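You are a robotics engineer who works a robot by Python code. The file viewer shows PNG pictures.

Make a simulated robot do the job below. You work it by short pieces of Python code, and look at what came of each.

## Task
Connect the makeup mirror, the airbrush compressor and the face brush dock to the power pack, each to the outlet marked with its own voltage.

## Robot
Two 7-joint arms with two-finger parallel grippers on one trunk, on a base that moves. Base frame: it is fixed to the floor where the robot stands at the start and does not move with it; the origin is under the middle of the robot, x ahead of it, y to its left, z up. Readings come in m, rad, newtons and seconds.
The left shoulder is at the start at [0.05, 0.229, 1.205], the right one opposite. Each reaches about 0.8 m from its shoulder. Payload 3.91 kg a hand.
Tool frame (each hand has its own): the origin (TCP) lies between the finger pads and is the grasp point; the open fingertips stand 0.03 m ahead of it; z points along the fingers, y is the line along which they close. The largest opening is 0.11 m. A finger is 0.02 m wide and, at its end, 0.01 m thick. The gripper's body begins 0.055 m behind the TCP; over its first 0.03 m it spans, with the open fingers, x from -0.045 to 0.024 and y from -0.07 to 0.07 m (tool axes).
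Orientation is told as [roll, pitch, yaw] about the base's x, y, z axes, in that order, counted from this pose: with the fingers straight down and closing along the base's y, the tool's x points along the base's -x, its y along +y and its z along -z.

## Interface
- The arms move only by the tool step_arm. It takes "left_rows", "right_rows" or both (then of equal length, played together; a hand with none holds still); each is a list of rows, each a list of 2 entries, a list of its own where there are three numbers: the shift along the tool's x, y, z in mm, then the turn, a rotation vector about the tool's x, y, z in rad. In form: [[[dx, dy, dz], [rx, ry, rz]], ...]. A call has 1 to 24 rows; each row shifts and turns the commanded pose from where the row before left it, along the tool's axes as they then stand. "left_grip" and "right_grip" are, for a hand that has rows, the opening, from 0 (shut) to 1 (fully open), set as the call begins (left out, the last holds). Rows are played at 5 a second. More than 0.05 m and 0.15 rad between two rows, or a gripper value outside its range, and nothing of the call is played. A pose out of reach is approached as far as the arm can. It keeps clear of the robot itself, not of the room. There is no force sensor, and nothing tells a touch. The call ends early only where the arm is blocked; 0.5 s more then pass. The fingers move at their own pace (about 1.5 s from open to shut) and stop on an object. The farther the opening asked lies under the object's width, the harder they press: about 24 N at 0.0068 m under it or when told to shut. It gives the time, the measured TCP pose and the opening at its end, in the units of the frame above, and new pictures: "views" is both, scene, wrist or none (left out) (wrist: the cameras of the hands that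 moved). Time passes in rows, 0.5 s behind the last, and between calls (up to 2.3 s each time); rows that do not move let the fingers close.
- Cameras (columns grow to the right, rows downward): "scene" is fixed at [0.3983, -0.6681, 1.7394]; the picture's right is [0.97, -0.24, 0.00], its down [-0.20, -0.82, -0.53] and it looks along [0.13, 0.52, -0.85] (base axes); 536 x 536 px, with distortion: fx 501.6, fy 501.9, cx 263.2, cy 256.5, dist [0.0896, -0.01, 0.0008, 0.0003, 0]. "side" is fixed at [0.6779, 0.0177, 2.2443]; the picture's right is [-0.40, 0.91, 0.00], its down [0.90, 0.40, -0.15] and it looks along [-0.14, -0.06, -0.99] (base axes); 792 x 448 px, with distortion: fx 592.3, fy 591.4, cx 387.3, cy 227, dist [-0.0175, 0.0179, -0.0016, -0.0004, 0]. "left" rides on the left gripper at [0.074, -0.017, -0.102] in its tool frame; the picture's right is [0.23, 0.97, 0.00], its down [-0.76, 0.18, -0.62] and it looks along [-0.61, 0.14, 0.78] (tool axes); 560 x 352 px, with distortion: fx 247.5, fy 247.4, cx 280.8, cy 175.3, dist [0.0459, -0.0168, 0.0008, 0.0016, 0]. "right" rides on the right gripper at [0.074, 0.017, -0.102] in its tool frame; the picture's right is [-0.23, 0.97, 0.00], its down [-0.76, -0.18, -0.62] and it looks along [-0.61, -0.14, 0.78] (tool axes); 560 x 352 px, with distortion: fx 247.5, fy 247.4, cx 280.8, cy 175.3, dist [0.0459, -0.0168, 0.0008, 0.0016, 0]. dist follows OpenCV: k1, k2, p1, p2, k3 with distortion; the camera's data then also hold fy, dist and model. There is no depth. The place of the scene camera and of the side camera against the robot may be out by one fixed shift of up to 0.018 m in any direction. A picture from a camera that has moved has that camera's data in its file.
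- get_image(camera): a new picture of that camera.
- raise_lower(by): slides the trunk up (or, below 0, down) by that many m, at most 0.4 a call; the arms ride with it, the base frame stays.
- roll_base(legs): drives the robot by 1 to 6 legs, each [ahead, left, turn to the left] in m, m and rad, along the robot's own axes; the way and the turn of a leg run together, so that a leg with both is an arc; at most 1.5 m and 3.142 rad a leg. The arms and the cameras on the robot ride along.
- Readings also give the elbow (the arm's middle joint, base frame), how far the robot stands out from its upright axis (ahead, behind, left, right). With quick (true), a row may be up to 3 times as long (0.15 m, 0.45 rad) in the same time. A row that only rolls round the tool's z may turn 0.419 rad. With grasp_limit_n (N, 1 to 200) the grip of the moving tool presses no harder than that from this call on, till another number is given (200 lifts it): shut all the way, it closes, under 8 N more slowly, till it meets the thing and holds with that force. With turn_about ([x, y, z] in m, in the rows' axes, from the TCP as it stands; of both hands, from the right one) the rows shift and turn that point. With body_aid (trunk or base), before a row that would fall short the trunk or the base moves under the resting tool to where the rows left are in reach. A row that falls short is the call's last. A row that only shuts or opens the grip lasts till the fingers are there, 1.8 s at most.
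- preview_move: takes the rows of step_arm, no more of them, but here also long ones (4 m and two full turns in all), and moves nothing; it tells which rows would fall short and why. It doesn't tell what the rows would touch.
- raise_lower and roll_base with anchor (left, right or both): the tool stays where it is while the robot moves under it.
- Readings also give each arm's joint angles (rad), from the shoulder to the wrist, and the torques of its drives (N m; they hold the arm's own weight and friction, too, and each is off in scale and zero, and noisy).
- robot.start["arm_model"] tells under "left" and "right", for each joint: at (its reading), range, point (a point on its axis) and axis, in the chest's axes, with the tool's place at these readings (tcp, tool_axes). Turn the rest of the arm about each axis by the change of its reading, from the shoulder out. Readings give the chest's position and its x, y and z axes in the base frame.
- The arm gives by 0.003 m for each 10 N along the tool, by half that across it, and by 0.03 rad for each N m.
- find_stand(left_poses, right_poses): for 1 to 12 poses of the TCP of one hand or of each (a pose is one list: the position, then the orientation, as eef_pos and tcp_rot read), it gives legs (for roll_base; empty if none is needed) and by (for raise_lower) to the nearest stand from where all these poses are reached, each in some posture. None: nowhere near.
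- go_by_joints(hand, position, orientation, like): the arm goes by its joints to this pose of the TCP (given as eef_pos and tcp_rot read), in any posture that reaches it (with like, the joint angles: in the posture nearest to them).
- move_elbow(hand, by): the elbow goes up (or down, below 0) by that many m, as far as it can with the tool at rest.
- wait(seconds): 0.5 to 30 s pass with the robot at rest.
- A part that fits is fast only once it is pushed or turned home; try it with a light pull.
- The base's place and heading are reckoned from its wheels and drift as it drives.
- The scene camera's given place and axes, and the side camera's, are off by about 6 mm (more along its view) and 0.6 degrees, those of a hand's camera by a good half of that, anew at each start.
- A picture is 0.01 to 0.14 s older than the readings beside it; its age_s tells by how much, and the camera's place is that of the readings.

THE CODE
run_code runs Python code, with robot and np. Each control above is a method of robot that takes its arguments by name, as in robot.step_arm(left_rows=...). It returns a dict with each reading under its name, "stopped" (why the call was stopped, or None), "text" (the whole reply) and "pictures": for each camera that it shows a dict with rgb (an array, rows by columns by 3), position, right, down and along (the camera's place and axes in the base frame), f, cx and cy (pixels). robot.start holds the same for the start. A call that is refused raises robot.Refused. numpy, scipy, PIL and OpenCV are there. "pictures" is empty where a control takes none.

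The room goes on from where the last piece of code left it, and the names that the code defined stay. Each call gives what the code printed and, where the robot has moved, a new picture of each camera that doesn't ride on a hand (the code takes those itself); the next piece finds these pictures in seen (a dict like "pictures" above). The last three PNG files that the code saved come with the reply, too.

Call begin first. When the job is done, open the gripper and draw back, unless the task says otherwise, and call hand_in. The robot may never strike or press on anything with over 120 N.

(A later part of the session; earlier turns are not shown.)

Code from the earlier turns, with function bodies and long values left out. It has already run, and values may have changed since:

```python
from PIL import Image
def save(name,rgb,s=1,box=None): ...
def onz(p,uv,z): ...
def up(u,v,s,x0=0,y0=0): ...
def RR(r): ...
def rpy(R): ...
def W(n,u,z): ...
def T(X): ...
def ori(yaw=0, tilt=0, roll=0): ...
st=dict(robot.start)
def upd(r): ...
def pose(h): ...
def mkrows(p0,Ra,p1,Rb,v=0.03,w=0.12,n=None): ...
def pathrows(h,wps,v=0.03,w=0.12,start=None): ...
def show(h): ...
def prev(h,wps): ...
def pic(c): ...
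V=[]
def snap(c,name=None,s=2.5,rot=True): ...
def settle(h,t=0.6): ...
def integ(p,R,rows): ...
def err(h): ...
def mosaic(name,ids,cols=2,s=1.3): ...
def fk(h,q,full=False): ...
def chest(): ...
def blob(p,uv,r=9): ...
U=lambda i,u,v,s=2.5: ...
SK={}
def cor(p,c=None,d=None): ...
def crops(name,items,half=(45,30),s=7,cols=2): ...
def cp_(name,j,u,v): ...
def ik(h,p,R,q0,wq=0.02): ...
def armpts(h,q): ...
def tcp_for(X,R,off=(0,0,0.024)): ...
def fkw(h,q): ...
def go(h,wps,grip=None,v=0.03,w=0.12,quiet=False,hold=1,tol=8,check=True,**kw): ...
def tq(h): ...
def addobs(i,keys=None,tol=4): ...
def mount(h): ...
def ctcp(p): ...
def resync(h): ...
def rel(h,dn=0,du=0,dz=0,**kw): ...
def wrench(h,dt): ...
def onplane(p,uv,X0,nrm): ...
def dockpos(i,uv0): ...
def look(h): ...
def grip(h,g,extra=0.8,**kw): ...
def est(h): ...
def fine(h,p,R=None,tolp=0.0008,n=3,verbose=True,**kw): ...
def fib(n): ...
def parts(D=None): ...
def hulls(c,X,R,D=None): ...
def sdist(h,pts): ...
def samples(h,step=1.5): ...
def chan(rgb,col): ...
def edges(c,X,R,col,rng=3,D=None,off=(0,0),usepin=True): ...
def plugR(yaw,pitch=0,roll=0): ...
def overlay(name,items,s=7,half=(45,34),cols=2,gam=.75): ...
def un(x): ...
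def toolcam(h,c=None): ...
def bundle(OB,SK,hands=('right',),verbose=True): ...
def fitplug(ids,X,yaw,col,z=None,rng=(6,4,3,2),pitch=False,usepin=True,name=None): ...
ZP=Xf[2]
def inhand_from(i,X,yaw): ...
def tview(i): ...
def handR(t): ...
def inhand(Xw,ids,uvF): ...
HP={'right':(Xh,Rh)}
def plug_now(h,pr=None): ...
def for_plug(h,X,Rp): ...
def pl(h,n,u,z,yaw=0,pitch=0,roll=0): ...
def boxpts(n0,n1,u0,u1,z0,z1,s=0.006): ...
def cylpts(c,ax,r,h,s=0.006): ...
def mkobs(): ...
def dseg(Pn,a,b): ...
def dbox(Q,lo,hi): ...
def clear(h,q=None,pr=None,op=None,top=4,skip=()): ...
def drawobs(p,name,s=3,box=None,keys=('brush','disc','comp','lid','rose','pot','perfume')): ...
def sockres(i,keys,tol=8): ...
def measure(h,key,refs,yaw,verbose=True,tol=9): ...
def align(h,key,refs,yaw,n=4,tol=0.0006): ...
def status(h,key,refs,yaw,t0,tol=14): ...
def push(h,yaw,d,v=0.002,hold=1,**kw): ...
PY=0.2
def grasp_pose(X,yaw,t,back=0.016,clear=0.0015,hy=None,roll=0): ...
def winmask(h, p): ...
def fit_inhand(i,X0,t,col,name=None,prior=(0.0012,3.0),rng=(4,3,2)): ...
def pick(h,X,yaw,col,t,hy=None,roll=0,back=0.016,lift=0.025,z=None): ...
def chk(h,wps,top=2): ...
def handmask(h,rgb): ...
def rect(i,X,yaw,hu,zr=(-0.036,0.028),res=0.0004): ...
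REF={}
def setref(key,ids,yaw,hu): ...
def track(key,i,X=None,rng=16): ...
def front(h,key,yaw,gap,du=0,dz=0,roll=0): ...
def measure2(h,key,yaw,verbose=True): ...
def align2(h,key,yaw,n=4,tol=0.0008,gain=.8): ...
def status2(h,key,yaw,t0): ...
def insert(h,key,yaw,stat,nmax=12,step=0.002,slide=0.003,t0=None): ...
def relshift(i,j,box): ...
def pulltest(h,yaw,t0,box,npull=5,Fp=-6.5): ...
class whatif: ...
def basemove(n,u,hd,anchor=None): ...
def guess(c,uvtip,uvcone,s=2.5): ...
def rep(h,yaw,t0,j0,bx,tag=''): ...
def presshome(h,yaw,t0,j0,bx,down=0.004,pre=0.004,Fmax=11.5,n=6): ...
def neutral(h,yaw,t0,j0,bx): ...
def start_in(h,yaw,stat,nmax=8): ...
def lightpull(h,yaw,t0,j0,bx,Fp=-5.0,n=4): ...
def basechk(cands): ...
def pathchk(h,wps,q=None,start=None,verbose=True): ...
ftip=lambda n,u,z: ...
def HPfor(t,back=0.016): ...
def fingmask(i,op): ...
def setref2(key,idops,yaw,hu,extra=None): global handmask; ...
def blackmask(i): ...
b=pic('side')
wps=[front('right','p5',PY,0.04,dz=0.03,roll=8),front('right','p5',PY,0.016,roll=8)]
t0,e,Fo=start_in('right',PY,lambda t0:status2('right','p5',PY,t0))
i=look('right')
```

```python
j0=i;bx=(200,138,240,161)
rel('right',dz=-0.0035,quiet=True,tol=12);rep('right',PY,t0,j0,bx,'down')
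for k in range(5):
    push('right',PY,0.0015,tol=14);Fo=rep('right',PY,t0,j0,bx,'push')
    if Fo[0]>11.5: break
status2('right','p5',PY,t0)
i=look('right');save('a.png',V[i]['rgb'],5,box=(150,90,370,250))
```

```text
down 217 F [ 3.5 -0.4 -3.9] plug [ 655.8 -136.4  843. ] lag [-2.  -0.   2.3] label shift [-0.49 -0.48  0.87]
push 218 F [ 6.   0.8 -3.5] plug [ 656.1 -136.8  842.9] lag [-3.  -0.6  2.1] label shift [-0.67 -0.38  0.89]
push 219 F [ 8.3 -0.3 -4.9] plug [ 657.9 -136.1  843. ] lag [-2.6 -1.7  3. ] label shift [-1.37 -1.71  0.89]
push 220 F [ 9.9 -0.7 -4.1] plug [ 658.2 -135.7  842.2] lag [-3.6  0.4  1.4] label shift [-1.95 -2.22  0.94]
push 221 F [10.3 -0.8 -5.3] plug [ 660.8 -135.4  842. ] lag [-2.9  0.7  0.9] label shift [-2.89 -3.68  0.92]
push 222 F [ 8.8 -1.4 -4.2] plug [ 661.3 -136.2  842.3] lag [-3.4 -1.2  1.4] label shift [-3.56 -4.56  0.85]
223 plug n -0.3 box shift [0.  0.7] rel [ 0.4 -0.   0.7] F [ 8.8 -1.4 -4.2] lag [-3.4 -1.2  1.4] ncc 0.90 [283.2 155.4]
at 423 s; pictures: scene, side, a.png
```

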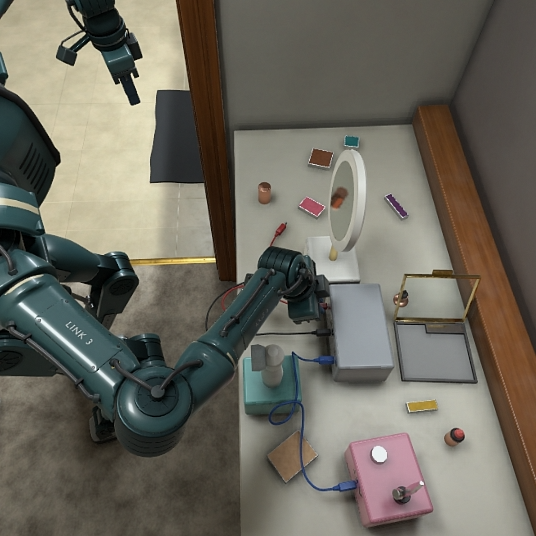

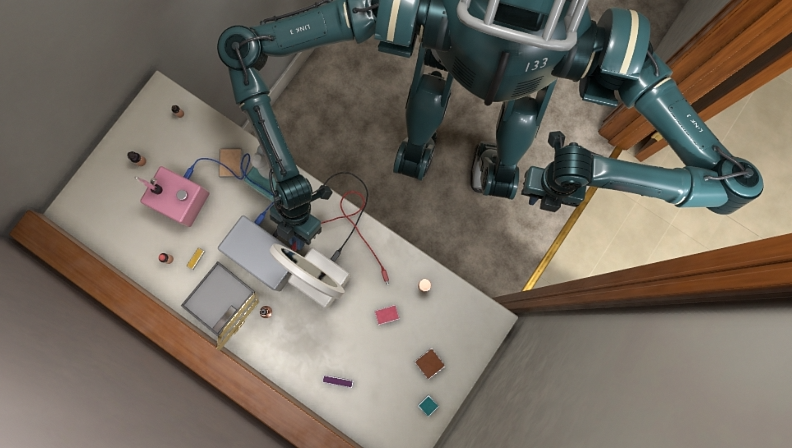

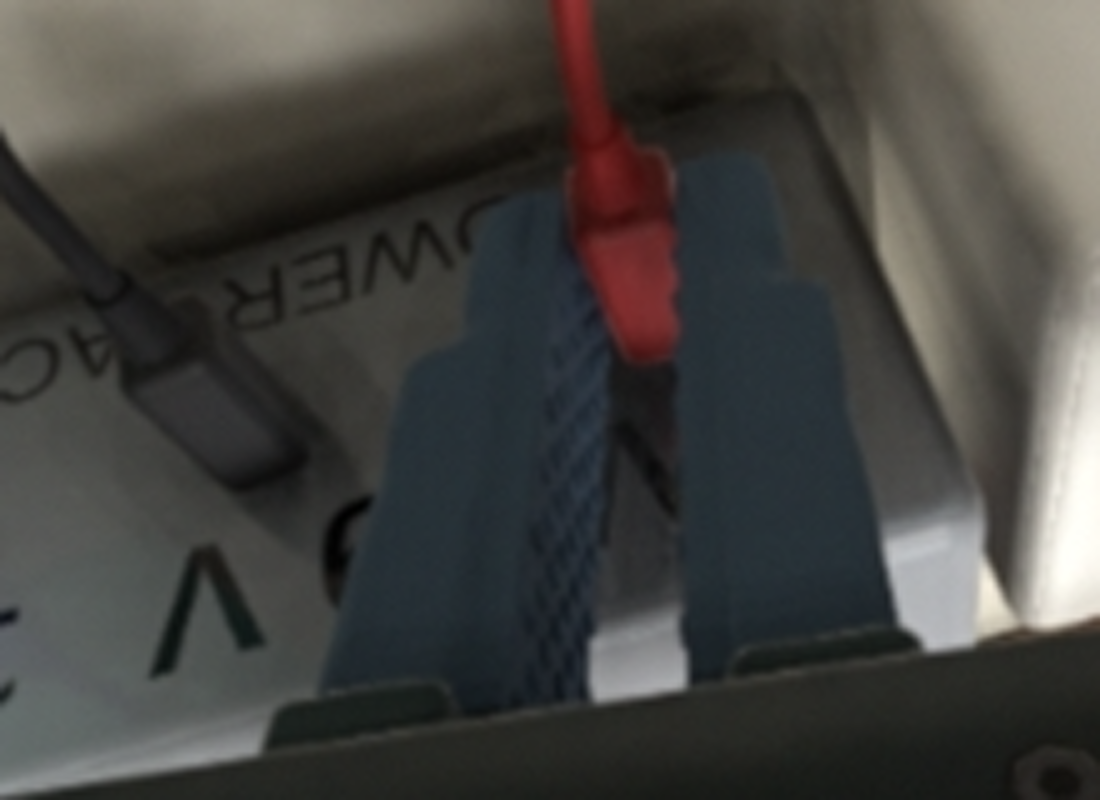

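```python
for k in range(3):
    push('right',PY,0.0012,tol=14);Fo=rep('right',PY,t0,j0,bx,'push')
    if Fo[0]>12: break
status2('right','p5',PY,t0)
lightpull('right',PY,t0,j0,bx,Fp=-4.5)
status2('right','p5',PY,t0)
```

```text
push 225 F [ 9.3 -0.7 -4.9] plug [ 661.8 -136.1  842.3] lag [-4.2 -1.1  1.3] label shift [-3.89 -4.93  0.93]
push 226 F [10.6 -1.7 -3.8] plug [ 663.2 -135.2  842. ] lag [-4.1  0.1  1.6] label shift [-4.58 -5.82  0.86]
push 227 F [ 6.7 -2.9 -1.6] plug [ 664.3 -135.7  842.2] lag [-4.2 -1.2  1.9] label shift [-4.89 -5.78  0.87]
228 plug n 2.9 box shift [1.  1.9] rel [-1.9  0.4  1.3] F [ 6.7 -2.9 -1.6] lag [-4.2 -1.2  1.9] ncc 0.88 [283.3 153.9]
neutral 229 F [ 1.5 -2.9  1.1] plug [ 665.1 -135.7  841.8] lag [-2.1 -1.2  0.4] label shift [-4.93 -5.84  0.88]
pull 230 F [-2.8 -2.8  0.8] plug [ 664.5 -135.7  842. ] lag [-0.4 -1.2  0.3] label shift [-4.98 -5.94  0.88]
pull 231 F [-5.7 -2.2  0.8] plug [ 665.5 -135.6  842. ] lag [ 2.4 -1.2 -0. ] label shift [-4.93 -5.86  0.88]
232 plug n 4.2 box shift [1.9 2.8] rel [-2.3  1.   1.7] F [-5.7 -2.2  0.8] lag [ 2.4 -1.2 -0. ] ncc 0.83 [284.4 153.9]
at 427 s; pictures: scene, side
```

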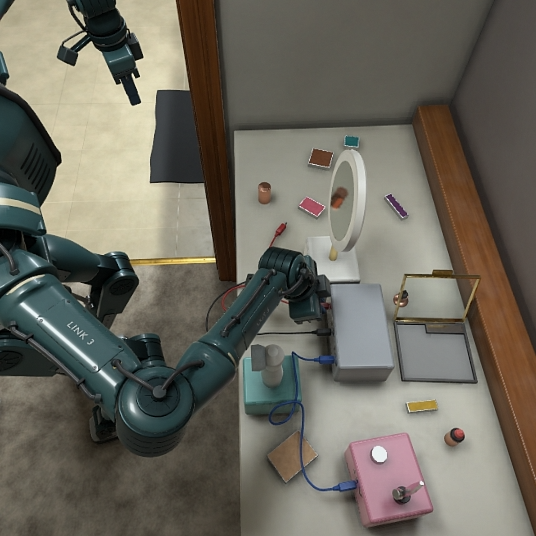

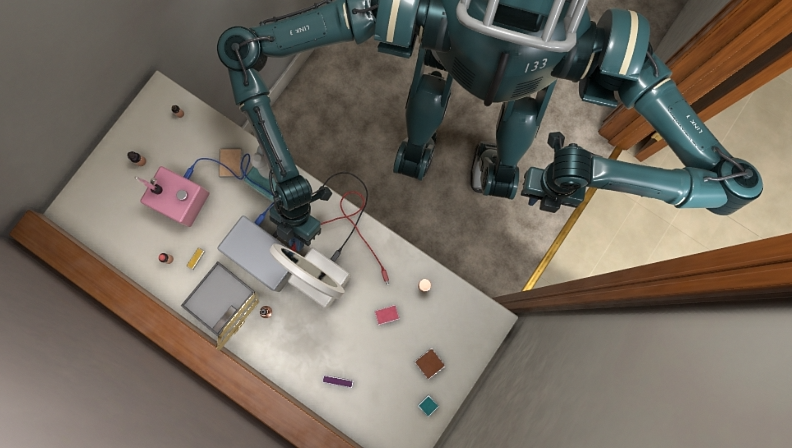

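```python
neutral('right',PY,t0,j0,bx)
presshome('right',PY,t0,j0,bx,down=0.0045,pre=0.002,Fmax=11,n=3)
status2('right','p5',PY,t0)
neutral('right',PY,t0,j0,bx)
```

```text
neutral 233 F [ 2.8 -3.8 -0.8] plug [ 665.1 -135.4  842. ] lag [-1.7 -1.2  0.9] label shift [-4.83 -5.23  0.86]
push 234 F [11.9 -3.1 -8.5] plug [ 665.1 -135.7  840.9] lag [-5.9 -1.1  4.3] label shift [-4.89 -4.25  0.87]
235 plug n 3.9 box shift [1.3 2.4] rel [-2.5  0.8  2.8] F [11.9 -3.1 -8.5] lag [-5.9 -1.1  4.3] ncc 0.85 [284.3 155. ]
neutral 236 F [ 3.6 -2.  -2.1] plug [ 664.7 -135.1  841.6] lag [-2.1 -1.   0.5] label shift [-4.81 -4.22  0.86]
at 432 s; pictures: scene, side
```

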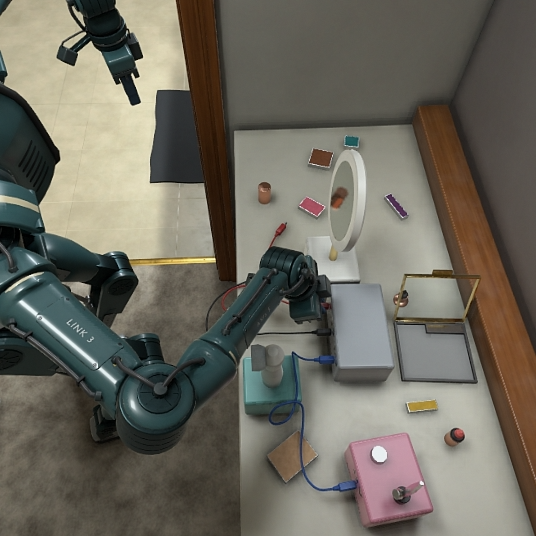

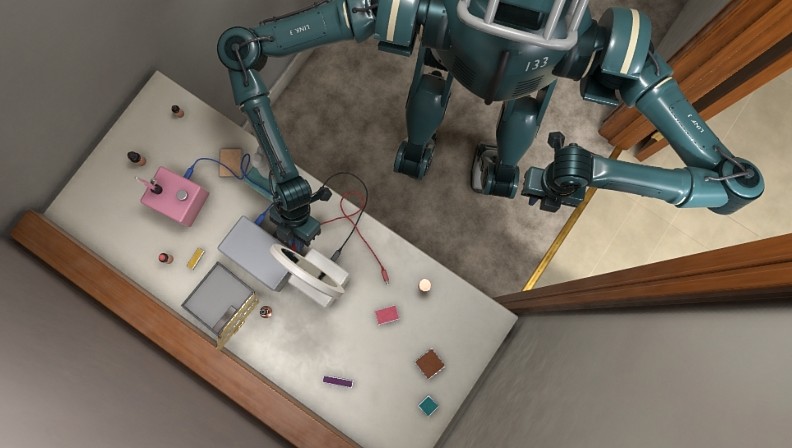

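```python
push('right',PY,-0.001,tol=12)
grip('right',0.2,extra=1.0);resync('right')
rel('right',dz=0.022,dn=-0.006,v=0.008,hold=1,quiet=True);print(clear('right',top=3))
wps=[(W(0.575,-0.135,0.915),ori(0,25))]
chk('right',wps);go('right',wps,v=0.012,w=0.05,hold=1,quiet=True)
go('right',[(W(0.56,-0.09,0.93),ori(-10,28))],v=0.012,w=0.05,hold=3,grip=0.8);print(clear('right',top=3))
i=look('right');save('a.png',V[i]['rgb'],2.5)
a=pic('scene');save('b.png',a['rgb'],5,box=(190,200,400,400))
```

```text
grip 0.2 t 432.9 0.0222 -> 0.0222
[(8, 'fing', 'pack'), (13, 'fing', 'mirbase'), (23, 'motor', 'disc')]
[ 0.575 -0.135  0.915] ikerr 0.000 [(16, 'fing', 'mirbase'), (37, 'fing', 'pack')] [ 1.4  1.2 -1.6  2.1  1.  -1.3  1.4]
right T [ 0.5609 -0.0905  0.932 ] yaw -10.0 tilt 27.9 roll 0.2 open 0.0884 elbowT [ 0.4165 -0.3699  1.1299] q [ 1.48  1.05 -1.65  2.13  0.97 -1.5   1.68] chest z 1.1486 t 438.3
[(49, 'fing', 'mirbase'), (74, 'motor', 'disc'), (79, 'fing', 'disc')]
at 438 s; pictures: scene, side, a.png, b.png
```

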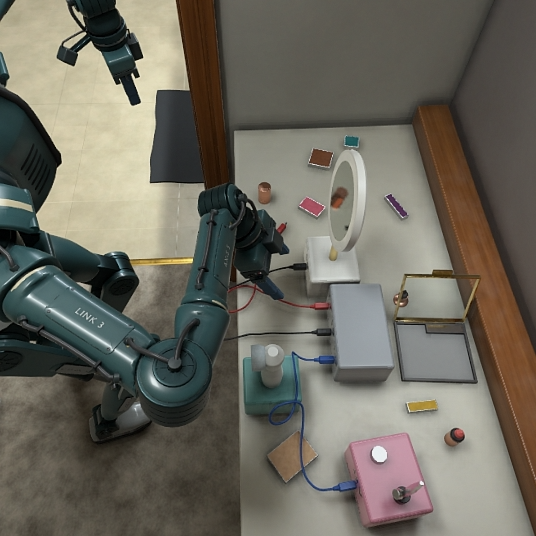

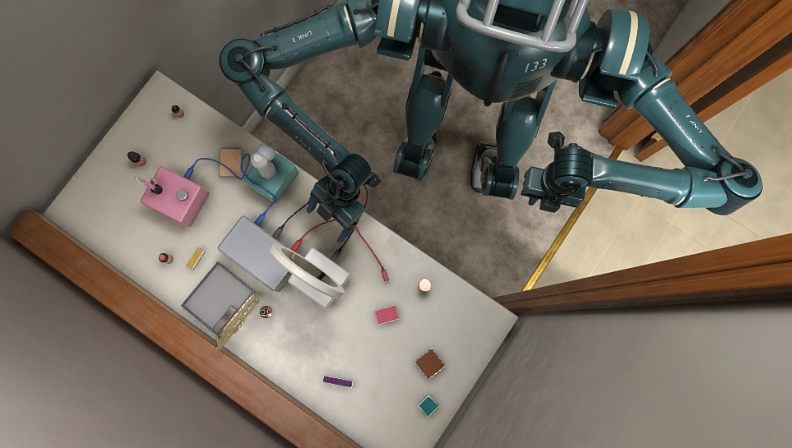

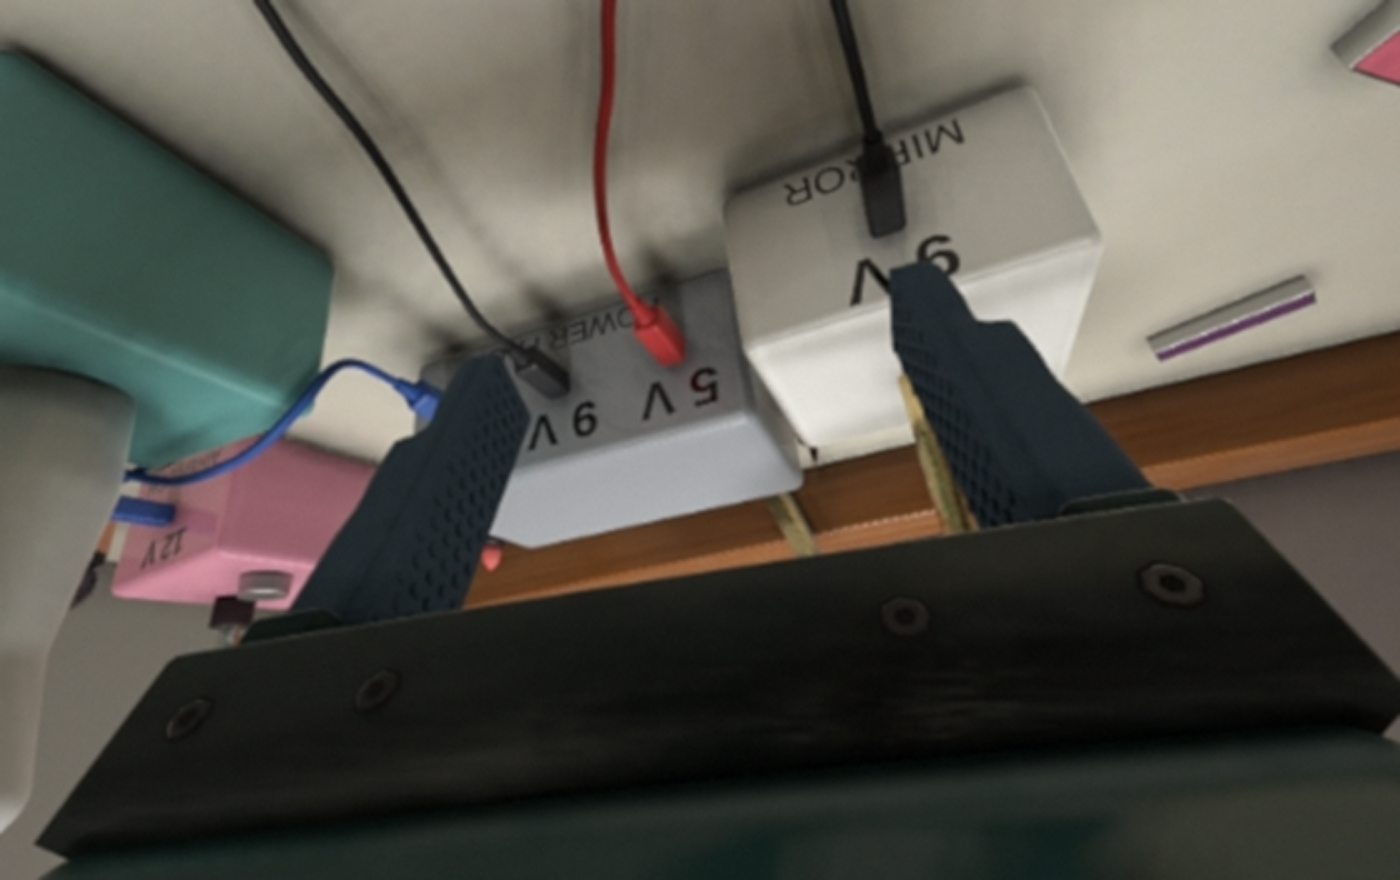

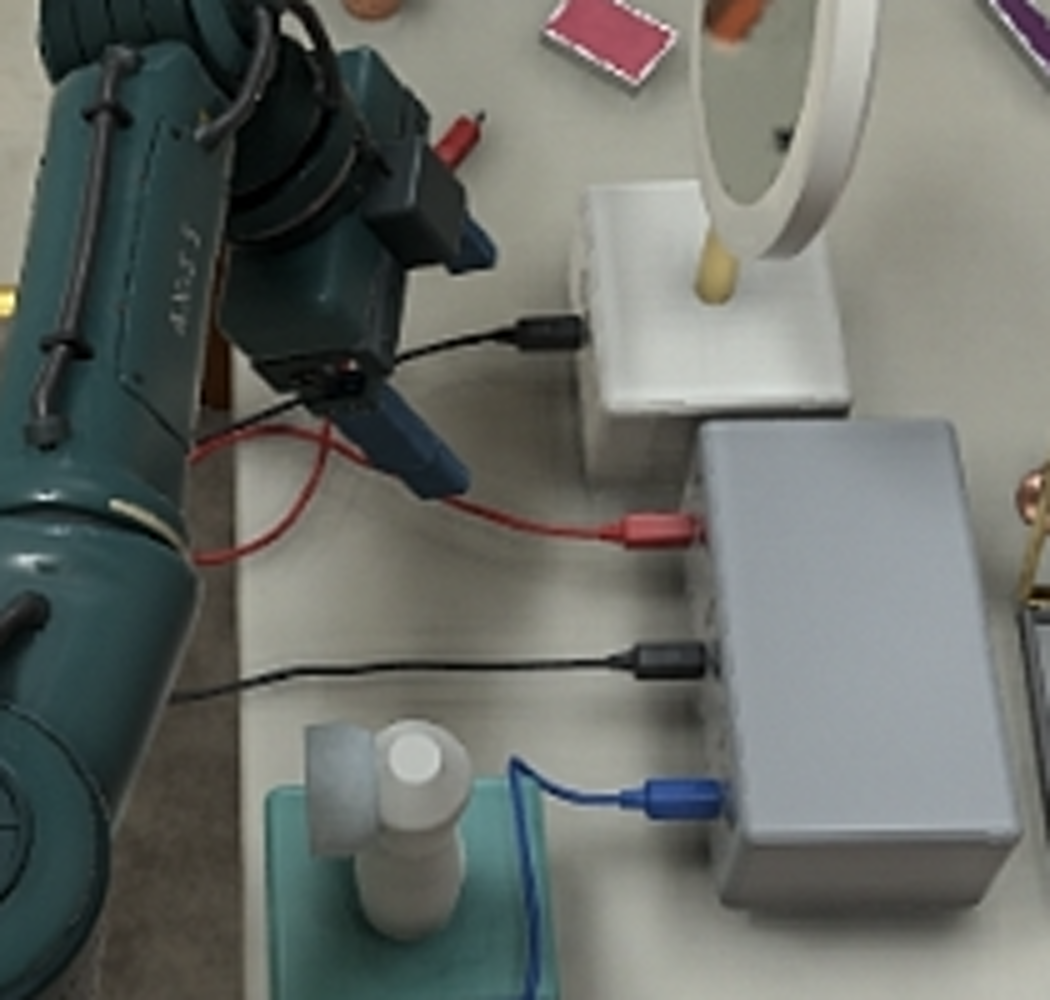

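```python
SK['p5']=SK['p5']+W(0.002,0.001,0);SK['p9']=SK['p9']+W(0.001,0.001,0);OBS=mkobs()
b=pic('side');save('b.png',b['rgb'],4,box=(250,150,450,320))
for t in (30,35,40):
  HP['right']=HPfor(t)
  for roll in (0,15,25):
    pr=front('right','dock',0,0.0,roll=roll);print(t,roll,T(pr[0]),[x for x in clear('right',q=st['right_joint angles'],pr=pr,op=0.025,top=12) if x[1] not in('upper','fore')][:4])
HP['right']=HPfor(35)
Xf=W(0.593,0.088,ZP);yf=56
pg,Rg=grasp_pose(Xf,yf,35)
pathR=[(pg+[0,0,0.05],Rg),(pg,Rg),(pg+[0,0,0.1],Rg),pl('right',0.45,-0.1,0.93,20),front('right','dock',0,0.04,dz=0.03,roll=15),front('right','dock',0,0.0,roll=15)]
RL=ori(90,-50);tipL=W(0.515,-0.252,0.880)
pathL=[(W(0.48,0.0,1.0),ori(45,-10)),(tipL-RL[:,2]*0.03+W(0,0.04,0.04),RL),(tipL-RL[:,2]*0.03,RL)]
for cand in [(0.04,-0.08,10),(0.03,-0.12,8),(0.02,-0.10,0)]:
    print(cand);basechk([cand])
    with whatif(*cand): pathchk('right',pathR);print('   L');pathchk('left',pathL)
```

```text
30 0 [ 0.4621 -0.2838  0.87  ] [(8, 'fing', 'dock'), (26, 'motor', 'brush'), (44, 'fing', 'brush'), (48, 'body', 'brush')]
30 15 [ 0.4621 -0.2908  0.8691] [(8, 'fing', 'dock'), (26, 'motor', 'brush'), (44, 'fing', 'brush'), (47, 'body', 'brush')]
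30 25 [ 0.4621 -0.2952  0.8675] [(8, 'fing', 'dock'), (27, 'motor', 'brush'), (43, 'fing', 'brush'), (46, 'body', 'brush')]
35 0 [ 0.4593 -0.2838  0.8693] [(9, 'fing', 'dock'), (36, 'motor', 'brush'), (45, 'fing', 'brush'), (56, 'body', 'brush')]
35 15 [ 0.4593 -0.2906  0.8684] [(9, 'fing', 'dock'), (36, 'motor', 'brush'), (44, 'fing', 'brush'), (55, 'body', 'brush')]
35 25 [ 0.4593 -0.2949  0.8669] [(9, 'fing', 'dock'), (36, 'motor', 'brush'), (43, 'fing', 'brush'), (54, 'body', 'brush')]
40 0 [ 0.4564 -0.2838  0.8684] [(11, 'fing', 'dock'), (45, 'fing', 'brush'), (46, 'motor', 'brush'), (64, 'body', 'brush')]
40 15 [ 0.4564 -0.2904  0.8676] [(10, 'fing', 'dock'), (45, 'fing', 'brush'), (46, 'motor', 'brush'), (63, 'body', 'brush')]
40 25 [ 0.4564 -0.2945  0.8661] [(10, 'fing', 'dock'), (44, 'fing', 'brush'), (46, 'motor', 'brush'), (62, 'body', 'brush')]
(0.04, -0.08, 10)
(0.04, -0.08, 10) L [[0.23, 0.41, 1.19], [0.34, 0.13, 1.05]] [(89, 'upper', 'lwall')] R [[0.34, -0.52, 1.13], [0.54, -0.28, 0.93]] [(0, 'body', 'brush')]
   [0.574 0.059 0.883] ik 0.000 [(0, 'body', 'brush'), (0, 'carr', 'brush')] [ 1.4  0.3 -1.7  1.5  1.1 -0.8  0.5] elb [ 0.43 -0.32  1.1 ]
   [0.574 0.059 0.833] ik 0.000 [(21, 'carr', 'mirbase'), (23, 'body', 'mirbase')] [ 1.3  0.3 -1.7  1.4  1.1 -0.7  0.5] elb [ 0.43 -0.31  1.07]
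   [0.574 0.059 0.933] ik 0.000 [(32, 'fing', 'mirbase'), (41, 'body', 'disc')] [ 1.5  0.3 -1.7  1.5  1.2 -0.9  0.5] elb [ 0.44 -0.32  1.12]
   [ 0.418 -0.112  0.956] ik 0.000 [(64, 'fing', 'mirbase'), (77, 'body', 'disc')] [ 1.5  0.7 -1.7  2.5  0.8 -1.6  1.6] elb [ 0.41 -0.44  1.13]
   [ 0.419 -0.291  0.898] ik 0.249 [(48, 'upper', 'rwall'), (49, 'fing', 'dock')] [ 0.9  1.5 -1.4  2.5  0.6 -0.9  1.5] elb [ 0.21 -0.6   1.13]
   [ 0.459 -0.291  0.868] ik 0.000 [(9, 'fing', 'dock'), (29, 'fing', 'dock')] [ 0.9  1.4 -1.4  2.4  0.5 -0.9  1.6] elb [ 0.23 -0.59  1.11]
   L
   [ 0.48 -0.    1.  ] ik 0.000 [(39, 'upper', 'lwall'), (45, 'upper', 'lwall')] [ 1.6  0.3 -1.5  1.5 -1.4  1.6 -1.3] elb [0.34 0.27 1.17]
   [ 0.515 -0.189  0.939] ik 0.000 [(45, 'fing', 'brush'), (53, 'fing', 'dock')] [ 1.3  0.1 -1.4  1.3 -1.4  0.9 -0.7] elb [0.34 0.2  1.06]
   [ 0.515 -0.229  0.899] ik 0.000 [(1, 'fing', 'dock'), (6, 'fing', 'brush')] [ 1.2 -0.1 -1.5  1.1 -1.4  0.8 -0.8] elb [0.34 0.16 1.04]
(0.03, -0.12, 8)
(0.03, -0.12, 8) L [[0.23, 0.36, 1.19], [0.33, 0.08, 1.05]] [(88, 'upper', 'lwall')] R [[0.32, -0.57, 1.13], [0.52, -0.33, 0.93]] [(0, 'body', 'brush')]
   [0.574 0.059 0.883] ik 0.000 [(0, 'body', 'brush'), (0, 'carr', 'brush')] [ 1.4  0.1 -1.7  1.2  1.2 -0.8  0.4] elb [ 0.42 -0.31  1.09]
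   [0.574 0.059 0.833] ik 0.000 [(21, 'carr', 'mirbase'), (23, 'body', 'mirbase')] [ 1.3  0.1 -1.7  1.2  1.1 -0.8  0.4] elb [ 0.41 -0.3   1.06]
   [0.574 0.059 0.933] ik 0.000 [(32, 'fing', 'mirbase'), (41, 'body', 'disc')] [ 1.5  0.1 -1.6  1.3  1.2 -0.9  0.4] elb [ 0.42 -0.32  1.12]
   [ 0.418 -0.112  0.956] ik 0.000 [(64, 'fing', 'mirbase'), (77, 'body', 'disc')] [ 1.5  0.5 -1.6  2.3  0.8 -1.6  1.6] elb [ 0.41 -0.44  1.12]
   [ 0.419 -0.291  0.898] ik 0.062 [(28, 'upper', 'rwall'), (41, 'fore', 'rwall')] [ 1.2  1.3 -1.7  2.5  0.5 -1.1  1.7] elb [ 0.25 -0.62  1.11]
   [ 0.459 -0.291  0.868] ik 0.000 [(9, 'fing', 'dock'), (29, 'fing', 'dock')] [ 1.2  1.2 -1.7  2.4  0.5 -1.   1.7] elb [ 0.26 -0.61  1.1 ]
   L
   [ 0.48 -0.    1.  ] ik 0.000 [(65, 'upper', 'lwall'), (70, 'upper', 'lwall')] [ 1.6  0.4 -1.5  1.5 -1.4  1.6 -1.4] elb [0.32 0.26 1.16]
   [ 0.515 -0.189  0.939] ik 0.000 [(45, 'fing', 'brush'), (53, 'fing', 'dock')] [ 1.3  0.2 -1.4  1.4 -1.3  0.9 -0.8] elb [0.33 0.2  1.06]
   [ 0.515 -0.229  0.899] ik 0.000 [(1, 'fing', 'dock'), (6, 'fing', 'brush')] [ 1.2  0.1 -1.4  1.2 -1.3  0.8 -0.8] elb [0.34 0.16 1.04]
(0.02, -0.1, 0)
(0.02, -0.1, 0) L [[0.29, 0.35, 1.19], [0.35, 0.05, 1.05]] [(42, 'upper', 'lwall')] R [[0.24, -0.59, 1.13], [0.47, -0.38, 0.93]] [(12, 'fing', 'brush')]
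   [0.574 0.059 0.883] ik 0.000 [(0, 'body', 'brush'), (0, 'carr', 'brush')] [ 1.4 -0.1 -1.6  1.1  1.3 -0.8  0.2] elb [ 0.37 -0.29  1.08]
   [0.574 0.059 0.833] ik 0.000 [(21, 'carr', 'mirbase'), (23, 'body', 'mirbase')] [ 1.3 -0.1 -1.7  1.   1.3 -0.7  0.2] elb [ 0.36 -0.28  1.06]
   [0.574 0.059 0.933] ik 0.000 [(32, 'fing', 'mirbase'), (41, 'body', 'disc')] [ 1.4 -0.  -1.6  1.1  1.3 -0.9  0.2] elb [ 0.38 -0.3   1.11]
   [ 0.418 -0.112  0.956] ik 0.000 [(64, 'fing', 'mirbase'), (77, 'body', 'disc')] [ 1.5  0.5 -1.6  2.2  0.8 -1.5  1.5] elb [ 0.36 -0.45  1.12]
   [ 0.419 -0.291  0.898] ik 0.000 [(39, 'upper', 'rwall'), (49, 'fing', 'dock')] [ 1.3  1.2 -1.7  2.4  0.6 -1.1  1.5] elb [ 0.2  -0.61  1.1 ]
   [ 0.459 -0.291  0.868] ik 0.000 [(9, 'fing', 'dock'), (29, 'fing', 'dock')] [ 1.2  1.1 -1.7  2.2  0.6 -1.   1.5] elb [ 0.22 -0.59  1.09]
   L
   [ 0.48 -0.    1.  ] ik 0.000 [(39, 'upper', 'lwall'), (41, 'upper', 'lwall')] [ 1.6  0.6 -1.5  1.6 -1.4  1.6 -1.3] elb [0.34 0.28 1.16]
   [ 0.515 -0.189  0.939] ik 0.000 [(45, 'fing', 'brush'), (53, 'fing', 'dock')] [ 1.3  0.3 -1.4  1.4 -1.4  0.8 -0.7] elb [0.36 0.21 1.06]
   [ 0.515 -0.229  0.899] ik 0.000 [(1, 'fing', 'dock'), (6, 'fing', 'brush')] [ 1.2  0.2 -1.5  1.3 -1.4  0.8 -0.7] elb [0.36 0.17 1.04]
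at 438 s; pictures: b.png
```

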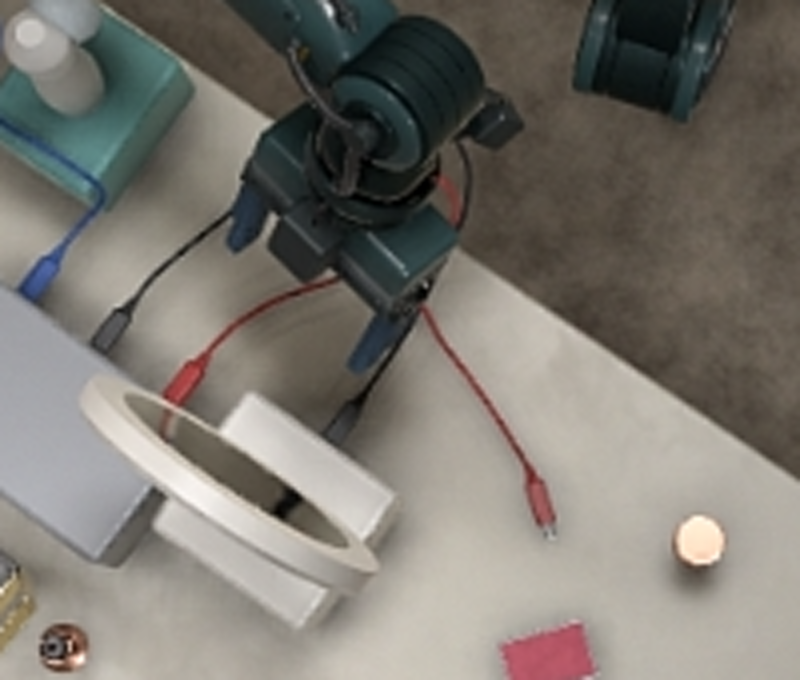

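```python
wps=[(W(0.50,-0.02,1.09),ori(20,25))]
chk('right',wps);go('right',wps,v=0.02,w=0.08);print(clear('right',top=2))
cands=[(0.02,-0.05,21.4),(0.005,-0.10,21.4),(0.005,-0.10,10),(0.005,-0.10,0)]
basechk(cands)
ok=True
for cand in cands:
    with whatif(*cand): ok&=min(clear('left',top=1)[0][0],clear('right',top=1)[0][0])>35
print(ok)
if ok: basemove(0.005,-0.10,0);print(clear('left',top=2),clear('right',top=2))
```

```text
[ 0.5  -0.02  1.09] ikerr 0.000 [(85, 'fing', 'mirbase'), (87, 'fing', 'disc')] [ 1.8  0.9 -1.4  2.2  1.5 -1.7  1.3]
right T [ 0.4991 -0.0225  1.0897] yaw 20.4 tilt 24.9 roll -0.1 open 0.0884 elbowT [ 0.435  -0.3431  1.1944] q [ 1.75  0.94 -1.38  2.19  1.44 -1.65  1.25] chest z 1.154 t 440.7
[(121, 'fing', 'disc'), (145, 'motor', 'disc')]
(0.02, -0.05, 21.4) L [[0.11, 0.46, 1.2], [0.27, 0.21, 1.05]] [(153, 'fore', 'lwall')] R [[0.42, -0.4, 1.19], [0.49, -0.08, 1.09]] [(137, 'fing', 'disc')]
(0.005, -0.1, 21.4) L [[0.09, 0.41, 1.2], [0.26, 0.16, 1.05]] [(191, 'fore', 'lwall')] R [[0.4, -0.45, 1.19], [0.47, -0.13, 1.09]] [(117, 'fing', 'brush')]
(0.005, -0.1, 10) L [[0.19, 0.39, 1.2], [0.3, 0.11, 1.05]] [(124, 'upper', 'lwall')] R [[0.33, -0.52, 1.19], [0.46, -0.22, 1.09]] [(76, 'fing', 'brush')]
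(0.005, -0.1, 0) L [[0.27, 0.35, 1.2], [0.33, 0.05, 1.05]] [(55, 'upper', 'lwall')] R [[0.25, -0.57, 1.19], [0.43, -0.29, 1.09]] [(77, 'upper', 'rwall')]
True
[[-0.06660638522892946, -0.08592864210727293, 0.0], [0.0, 0.0, -0.37389843111905796]]
None []
chest [ 0.0044 -0.098   1.1547] 0.7997693224816718
right T [ 0.429  -0.2855  1.0893] yaw -0.3 tilt 25.1 roll 0.1 open 0.0884 elbowT [ 0.2548 -0.5653  1.1937] q [ 1.75  0.94 -1.38  2.2   1.44 -1.65  1.25] chest z 1.1547 t 444.1
left T [0.3314 0.0597 1.0505] yaw 0.8 tilt 4.9 roll 0.2 open 0.0217 elbowT [0.2676 0.354  1.1955] q [ 1.75  0.84 -1.42  2.3  -1.38  1.69 -1.67] chest z 1.1547 t 444.1
[(59, 'upper', 'lwall'), (72, 'fore', 'lwall')] [(83, 'upper', 'rwall'), (91, 'fing', 'brush')]
at 444 s; pictures: scene, side
```

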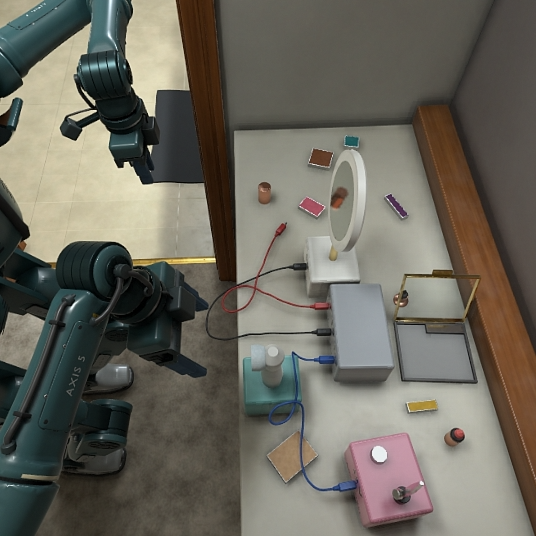

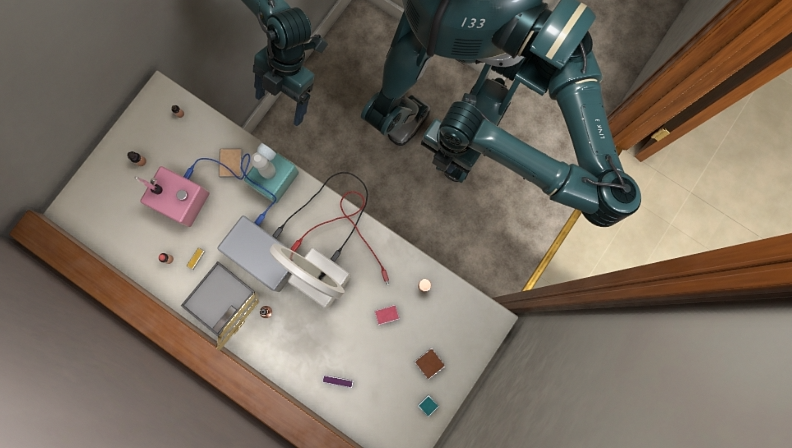

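```python
HP['right']=HPfor(32)
wps=[(W(0.41,-0.284,0.98),ori(0,28)),(W(0.42,-0.284,0.89),ori(0,32)),(W(0.44,-0.254,0.875),ori(0,32)),(W(0.44,-0.314,0.875),ori(0,32))]
chk('right',wps)
go('right',wps[:1],v=0.02,w=0.08,grip=1.0,quiet=True);print(clear('right',top=2))
idd=[]
for w_ in wps[1:]:
    go('right',[w_],v=0.015,w=0.08,hold=3,quiet=True);print(clear('right',top=2));idd.append(look('right'));sockres(idd[-1],['dock'],tol=16)
save('a.png',V[idd[0]]['rgb'],2.5);save('b.png',V[idd[1]]['rgb'],2.5);save('c.png',V[idd[2]]['rgb'],2.5)
```

```text
[ 0.41  -0.284  0.98 ] ikerr 0.000 [(63, 'fing', 'brush'), (69, 'fing', 'brush')] [ 1.5  1.  -1.5  2.4  1.1 -1.5  1.4]
[ 0.42  -0.284  0.89 ] ikerr 0.000 [(49, 'fing', 'dock'), (59, 'fing', 'dock')] [ 1.3  1.  -1.7  2.3  0.7 -1.3  1.5]
[ 0.44  -0.254  0.875] ikerr 0.000 [(29, 'fing', 'dock'), (51, 'motor', 'brush')] [ 1.3  0.8 -1.7  2.2  0.7 -1.3  1.5]
[ 0.44  -0.314  0.875] ikerr 0.000 [(29, 'fing', 'dock'), (51, 'motor', 'brush')] [ 1.3  1.1 -1.7  2.2  0.7 -1.2  1.4]
[(68, 'fing', 'brush'), (71, 'upper', 'rwall')]
[(49, 'fing', 'dock'), (71, 'motor', 'brush')]
dock px [289.2935 147.4929] res [0.6 0.2] d on z [0.7 0.4 0. ] d on face [0.  0.5 0.3] dia 7.1
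[(28, 'fing', 'dock'), (50, 'motor', 'brush')]
dock px [248.9657 160.3189] res [1.4 0.4] d on z [1.2 0.7 0. ] d on face [0.  1.1 0.6] dia 7.7
[(28, 'fing', 'dock'), (50, 'motor', 'brush')]
dock px [327.8427 145.2463] res [0.1 1.3] d on z [2.2 0.  0. ] d on face [-0.  -0.1  1. ] dia 8.0
at 451 s; pictures: scene, side, a.png, b.png, c.png
```

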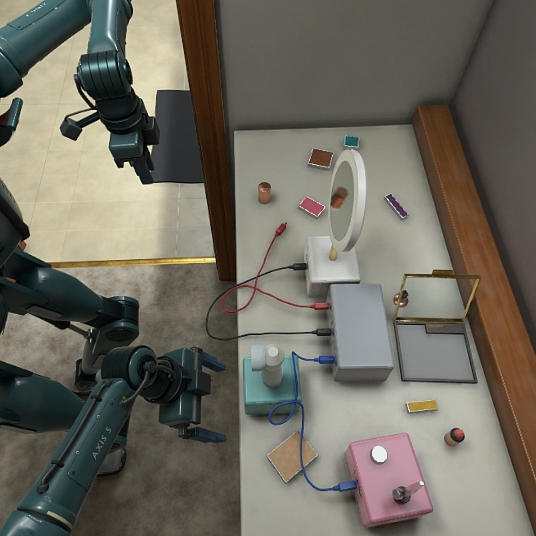

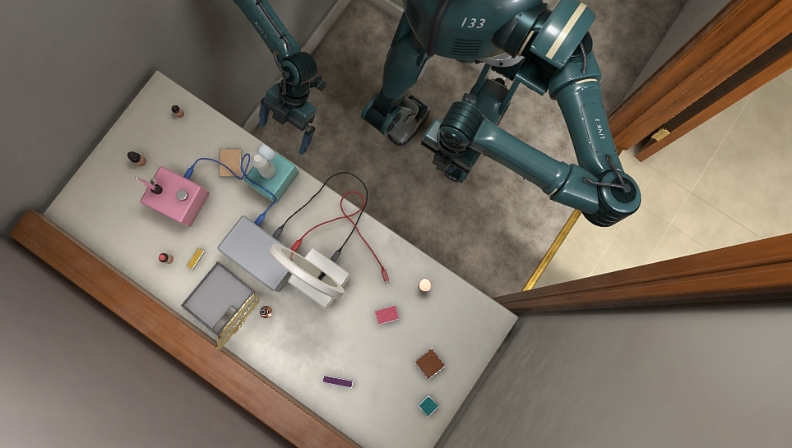

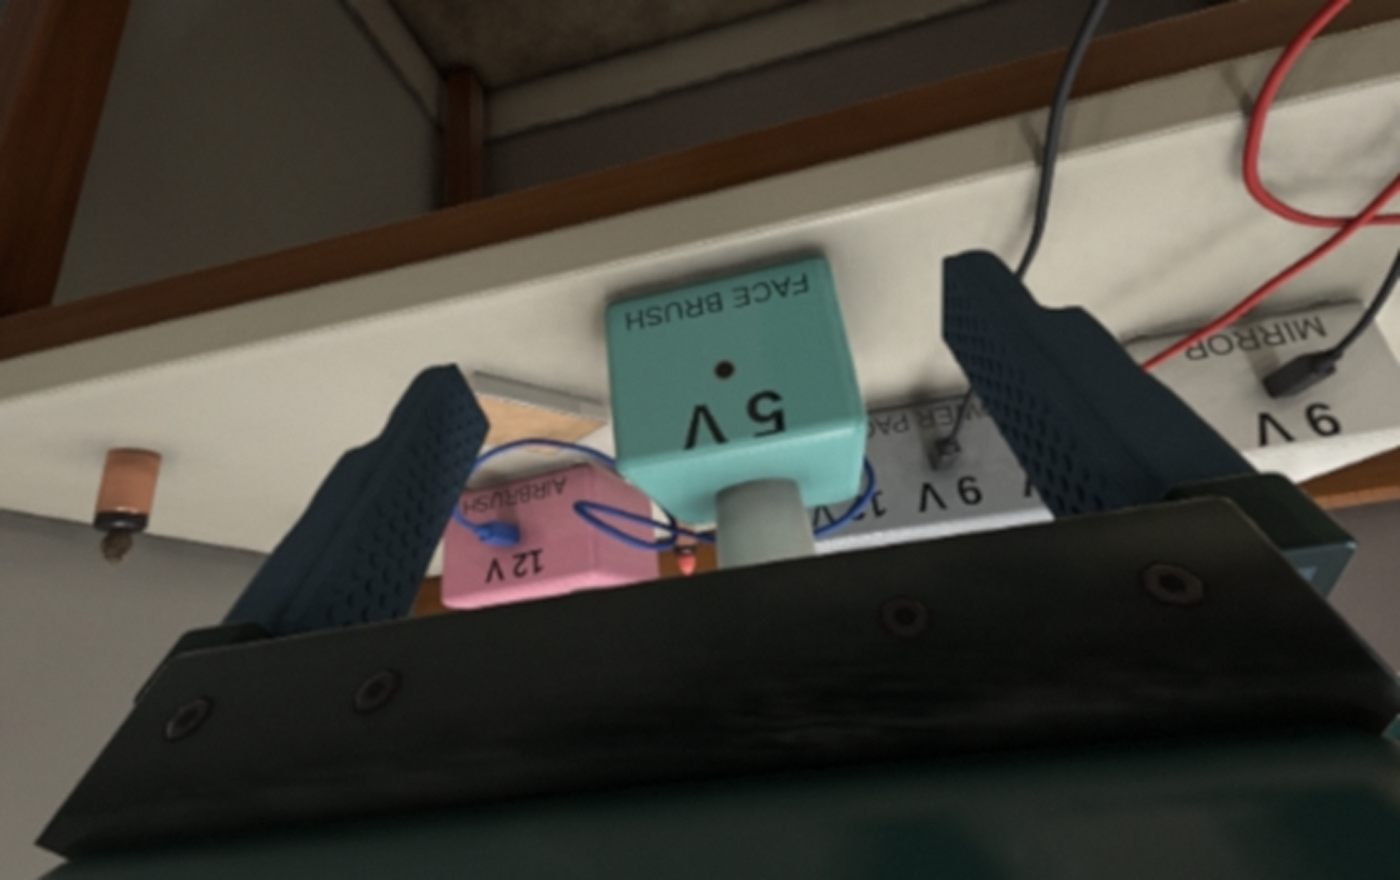

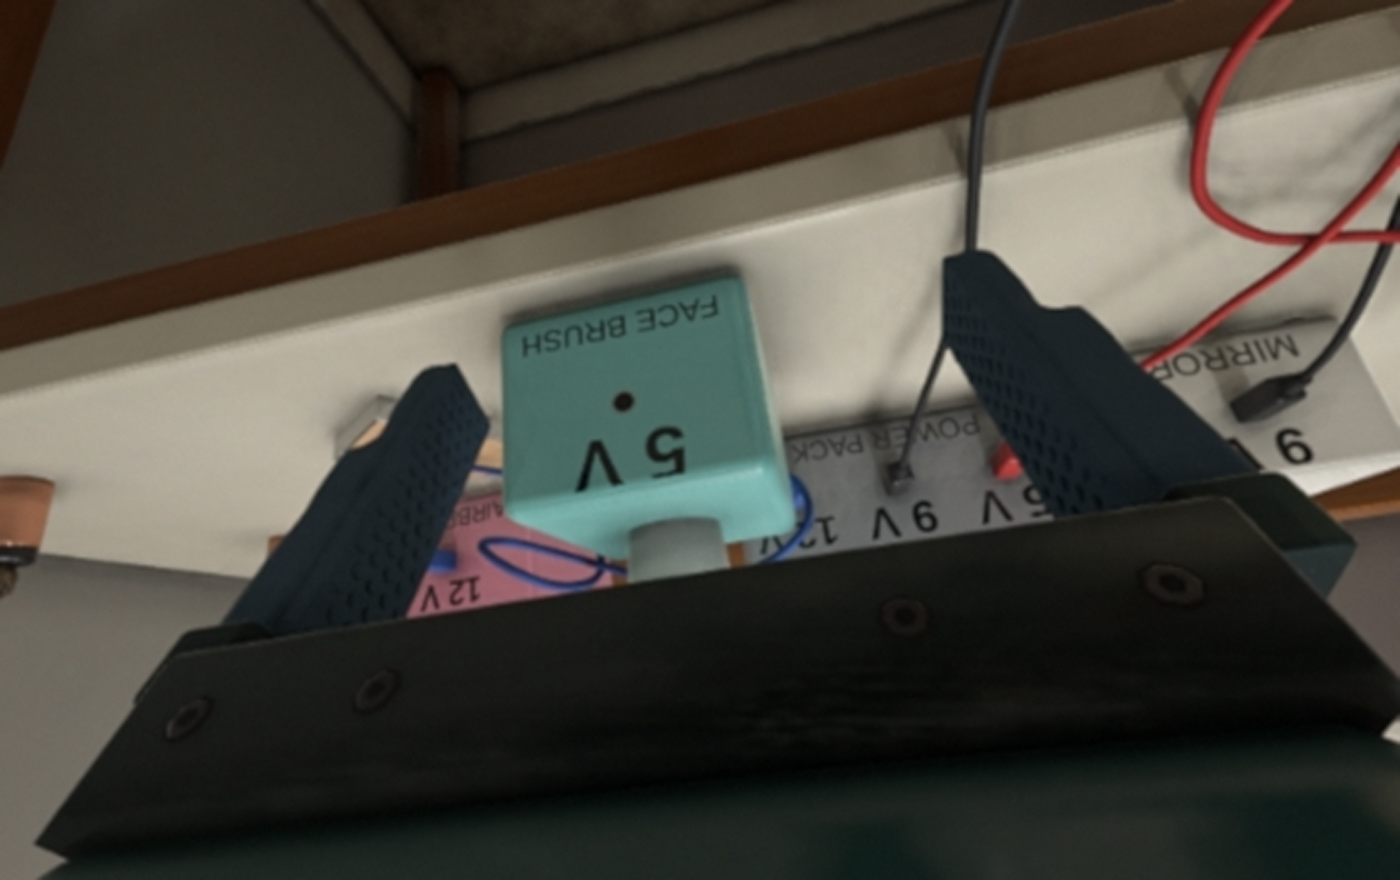

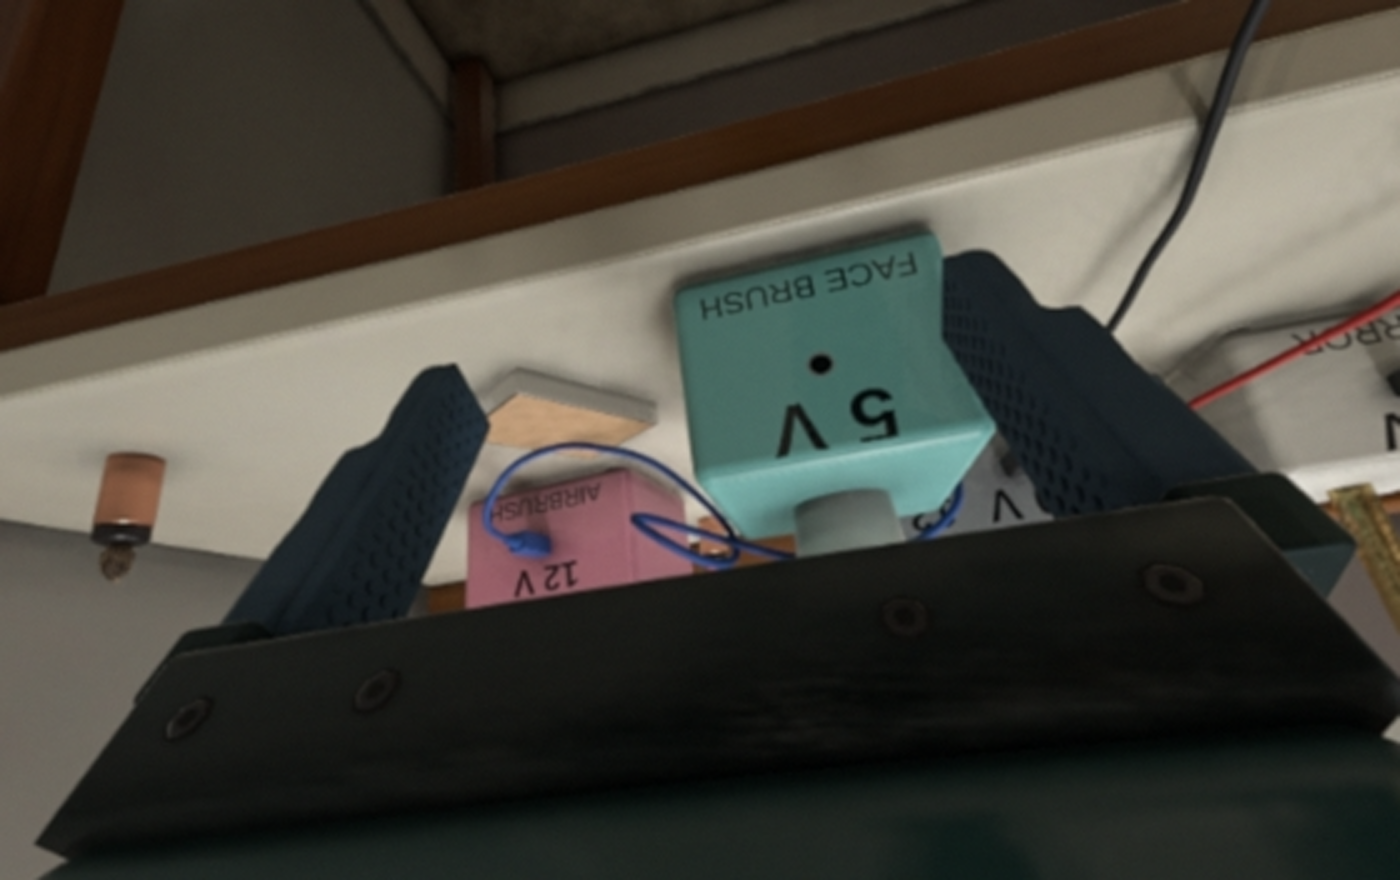

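```python
pts={idd[0]:[(614,303),(820,257)],idd[1]:[(511,327),(736,276)],idd[2]:[(682,290),(928,232)]}
from scipy.ndimage import map_coordinates
for i,(a_,b_) in pts.items():
    c=cor(V[i]);rgb=V[i]['rgb'].astype(float);g=rgb[...,1]-rgb[...,0];A=np.array(up(*a_,2.5));B=np.array(up(*b_,2.5));P=[]
    for s in np.linspace(.1,.9,25):
        p=A+(B-A)*s;ys=np.arange(-4,4.01,.1);v=map_coordinates(g,[p[1]+ys,p[0]+0*ys],order=3);th=(v[:10].mean()+v[-10:].mean())/2;k=np.argmax(v>th);P.append(T(onz(c,(p[0],p[1]+ys[k]),0.803)))
    P=np.array(P);m=np.polyfit(P[:,1],P[:,0],1);print(i,'yaw',-np.degrees(np.arctan(m[0])),'n at socket',np.polyval(m,-0.2835))
SK['dock']=SK['dock']+W(0.0008,0.0004,0.0002)
DY=0.
gs=setref2('dock',[(i,0.11) for i in idd],DY,(-0.040,0.040))
Image.fromarray(np.clip(128+np.hstack(gs+[REF['dock'][0]])*200,0,255).astype(np.uint8)).resize((8*gs[0].shape[1],2*gs[0].shape[0])).save('b.png')
```

```text
238 yaw 0.5825665852599248 n at socket 0.5014764716165678
239 yaw 0.3643012585887844 n at socket 0.5022054542083249
240 yaw 0.8670416188908121 n at socket 0.5026800958956655
at 451 s; pictures: b.png
```

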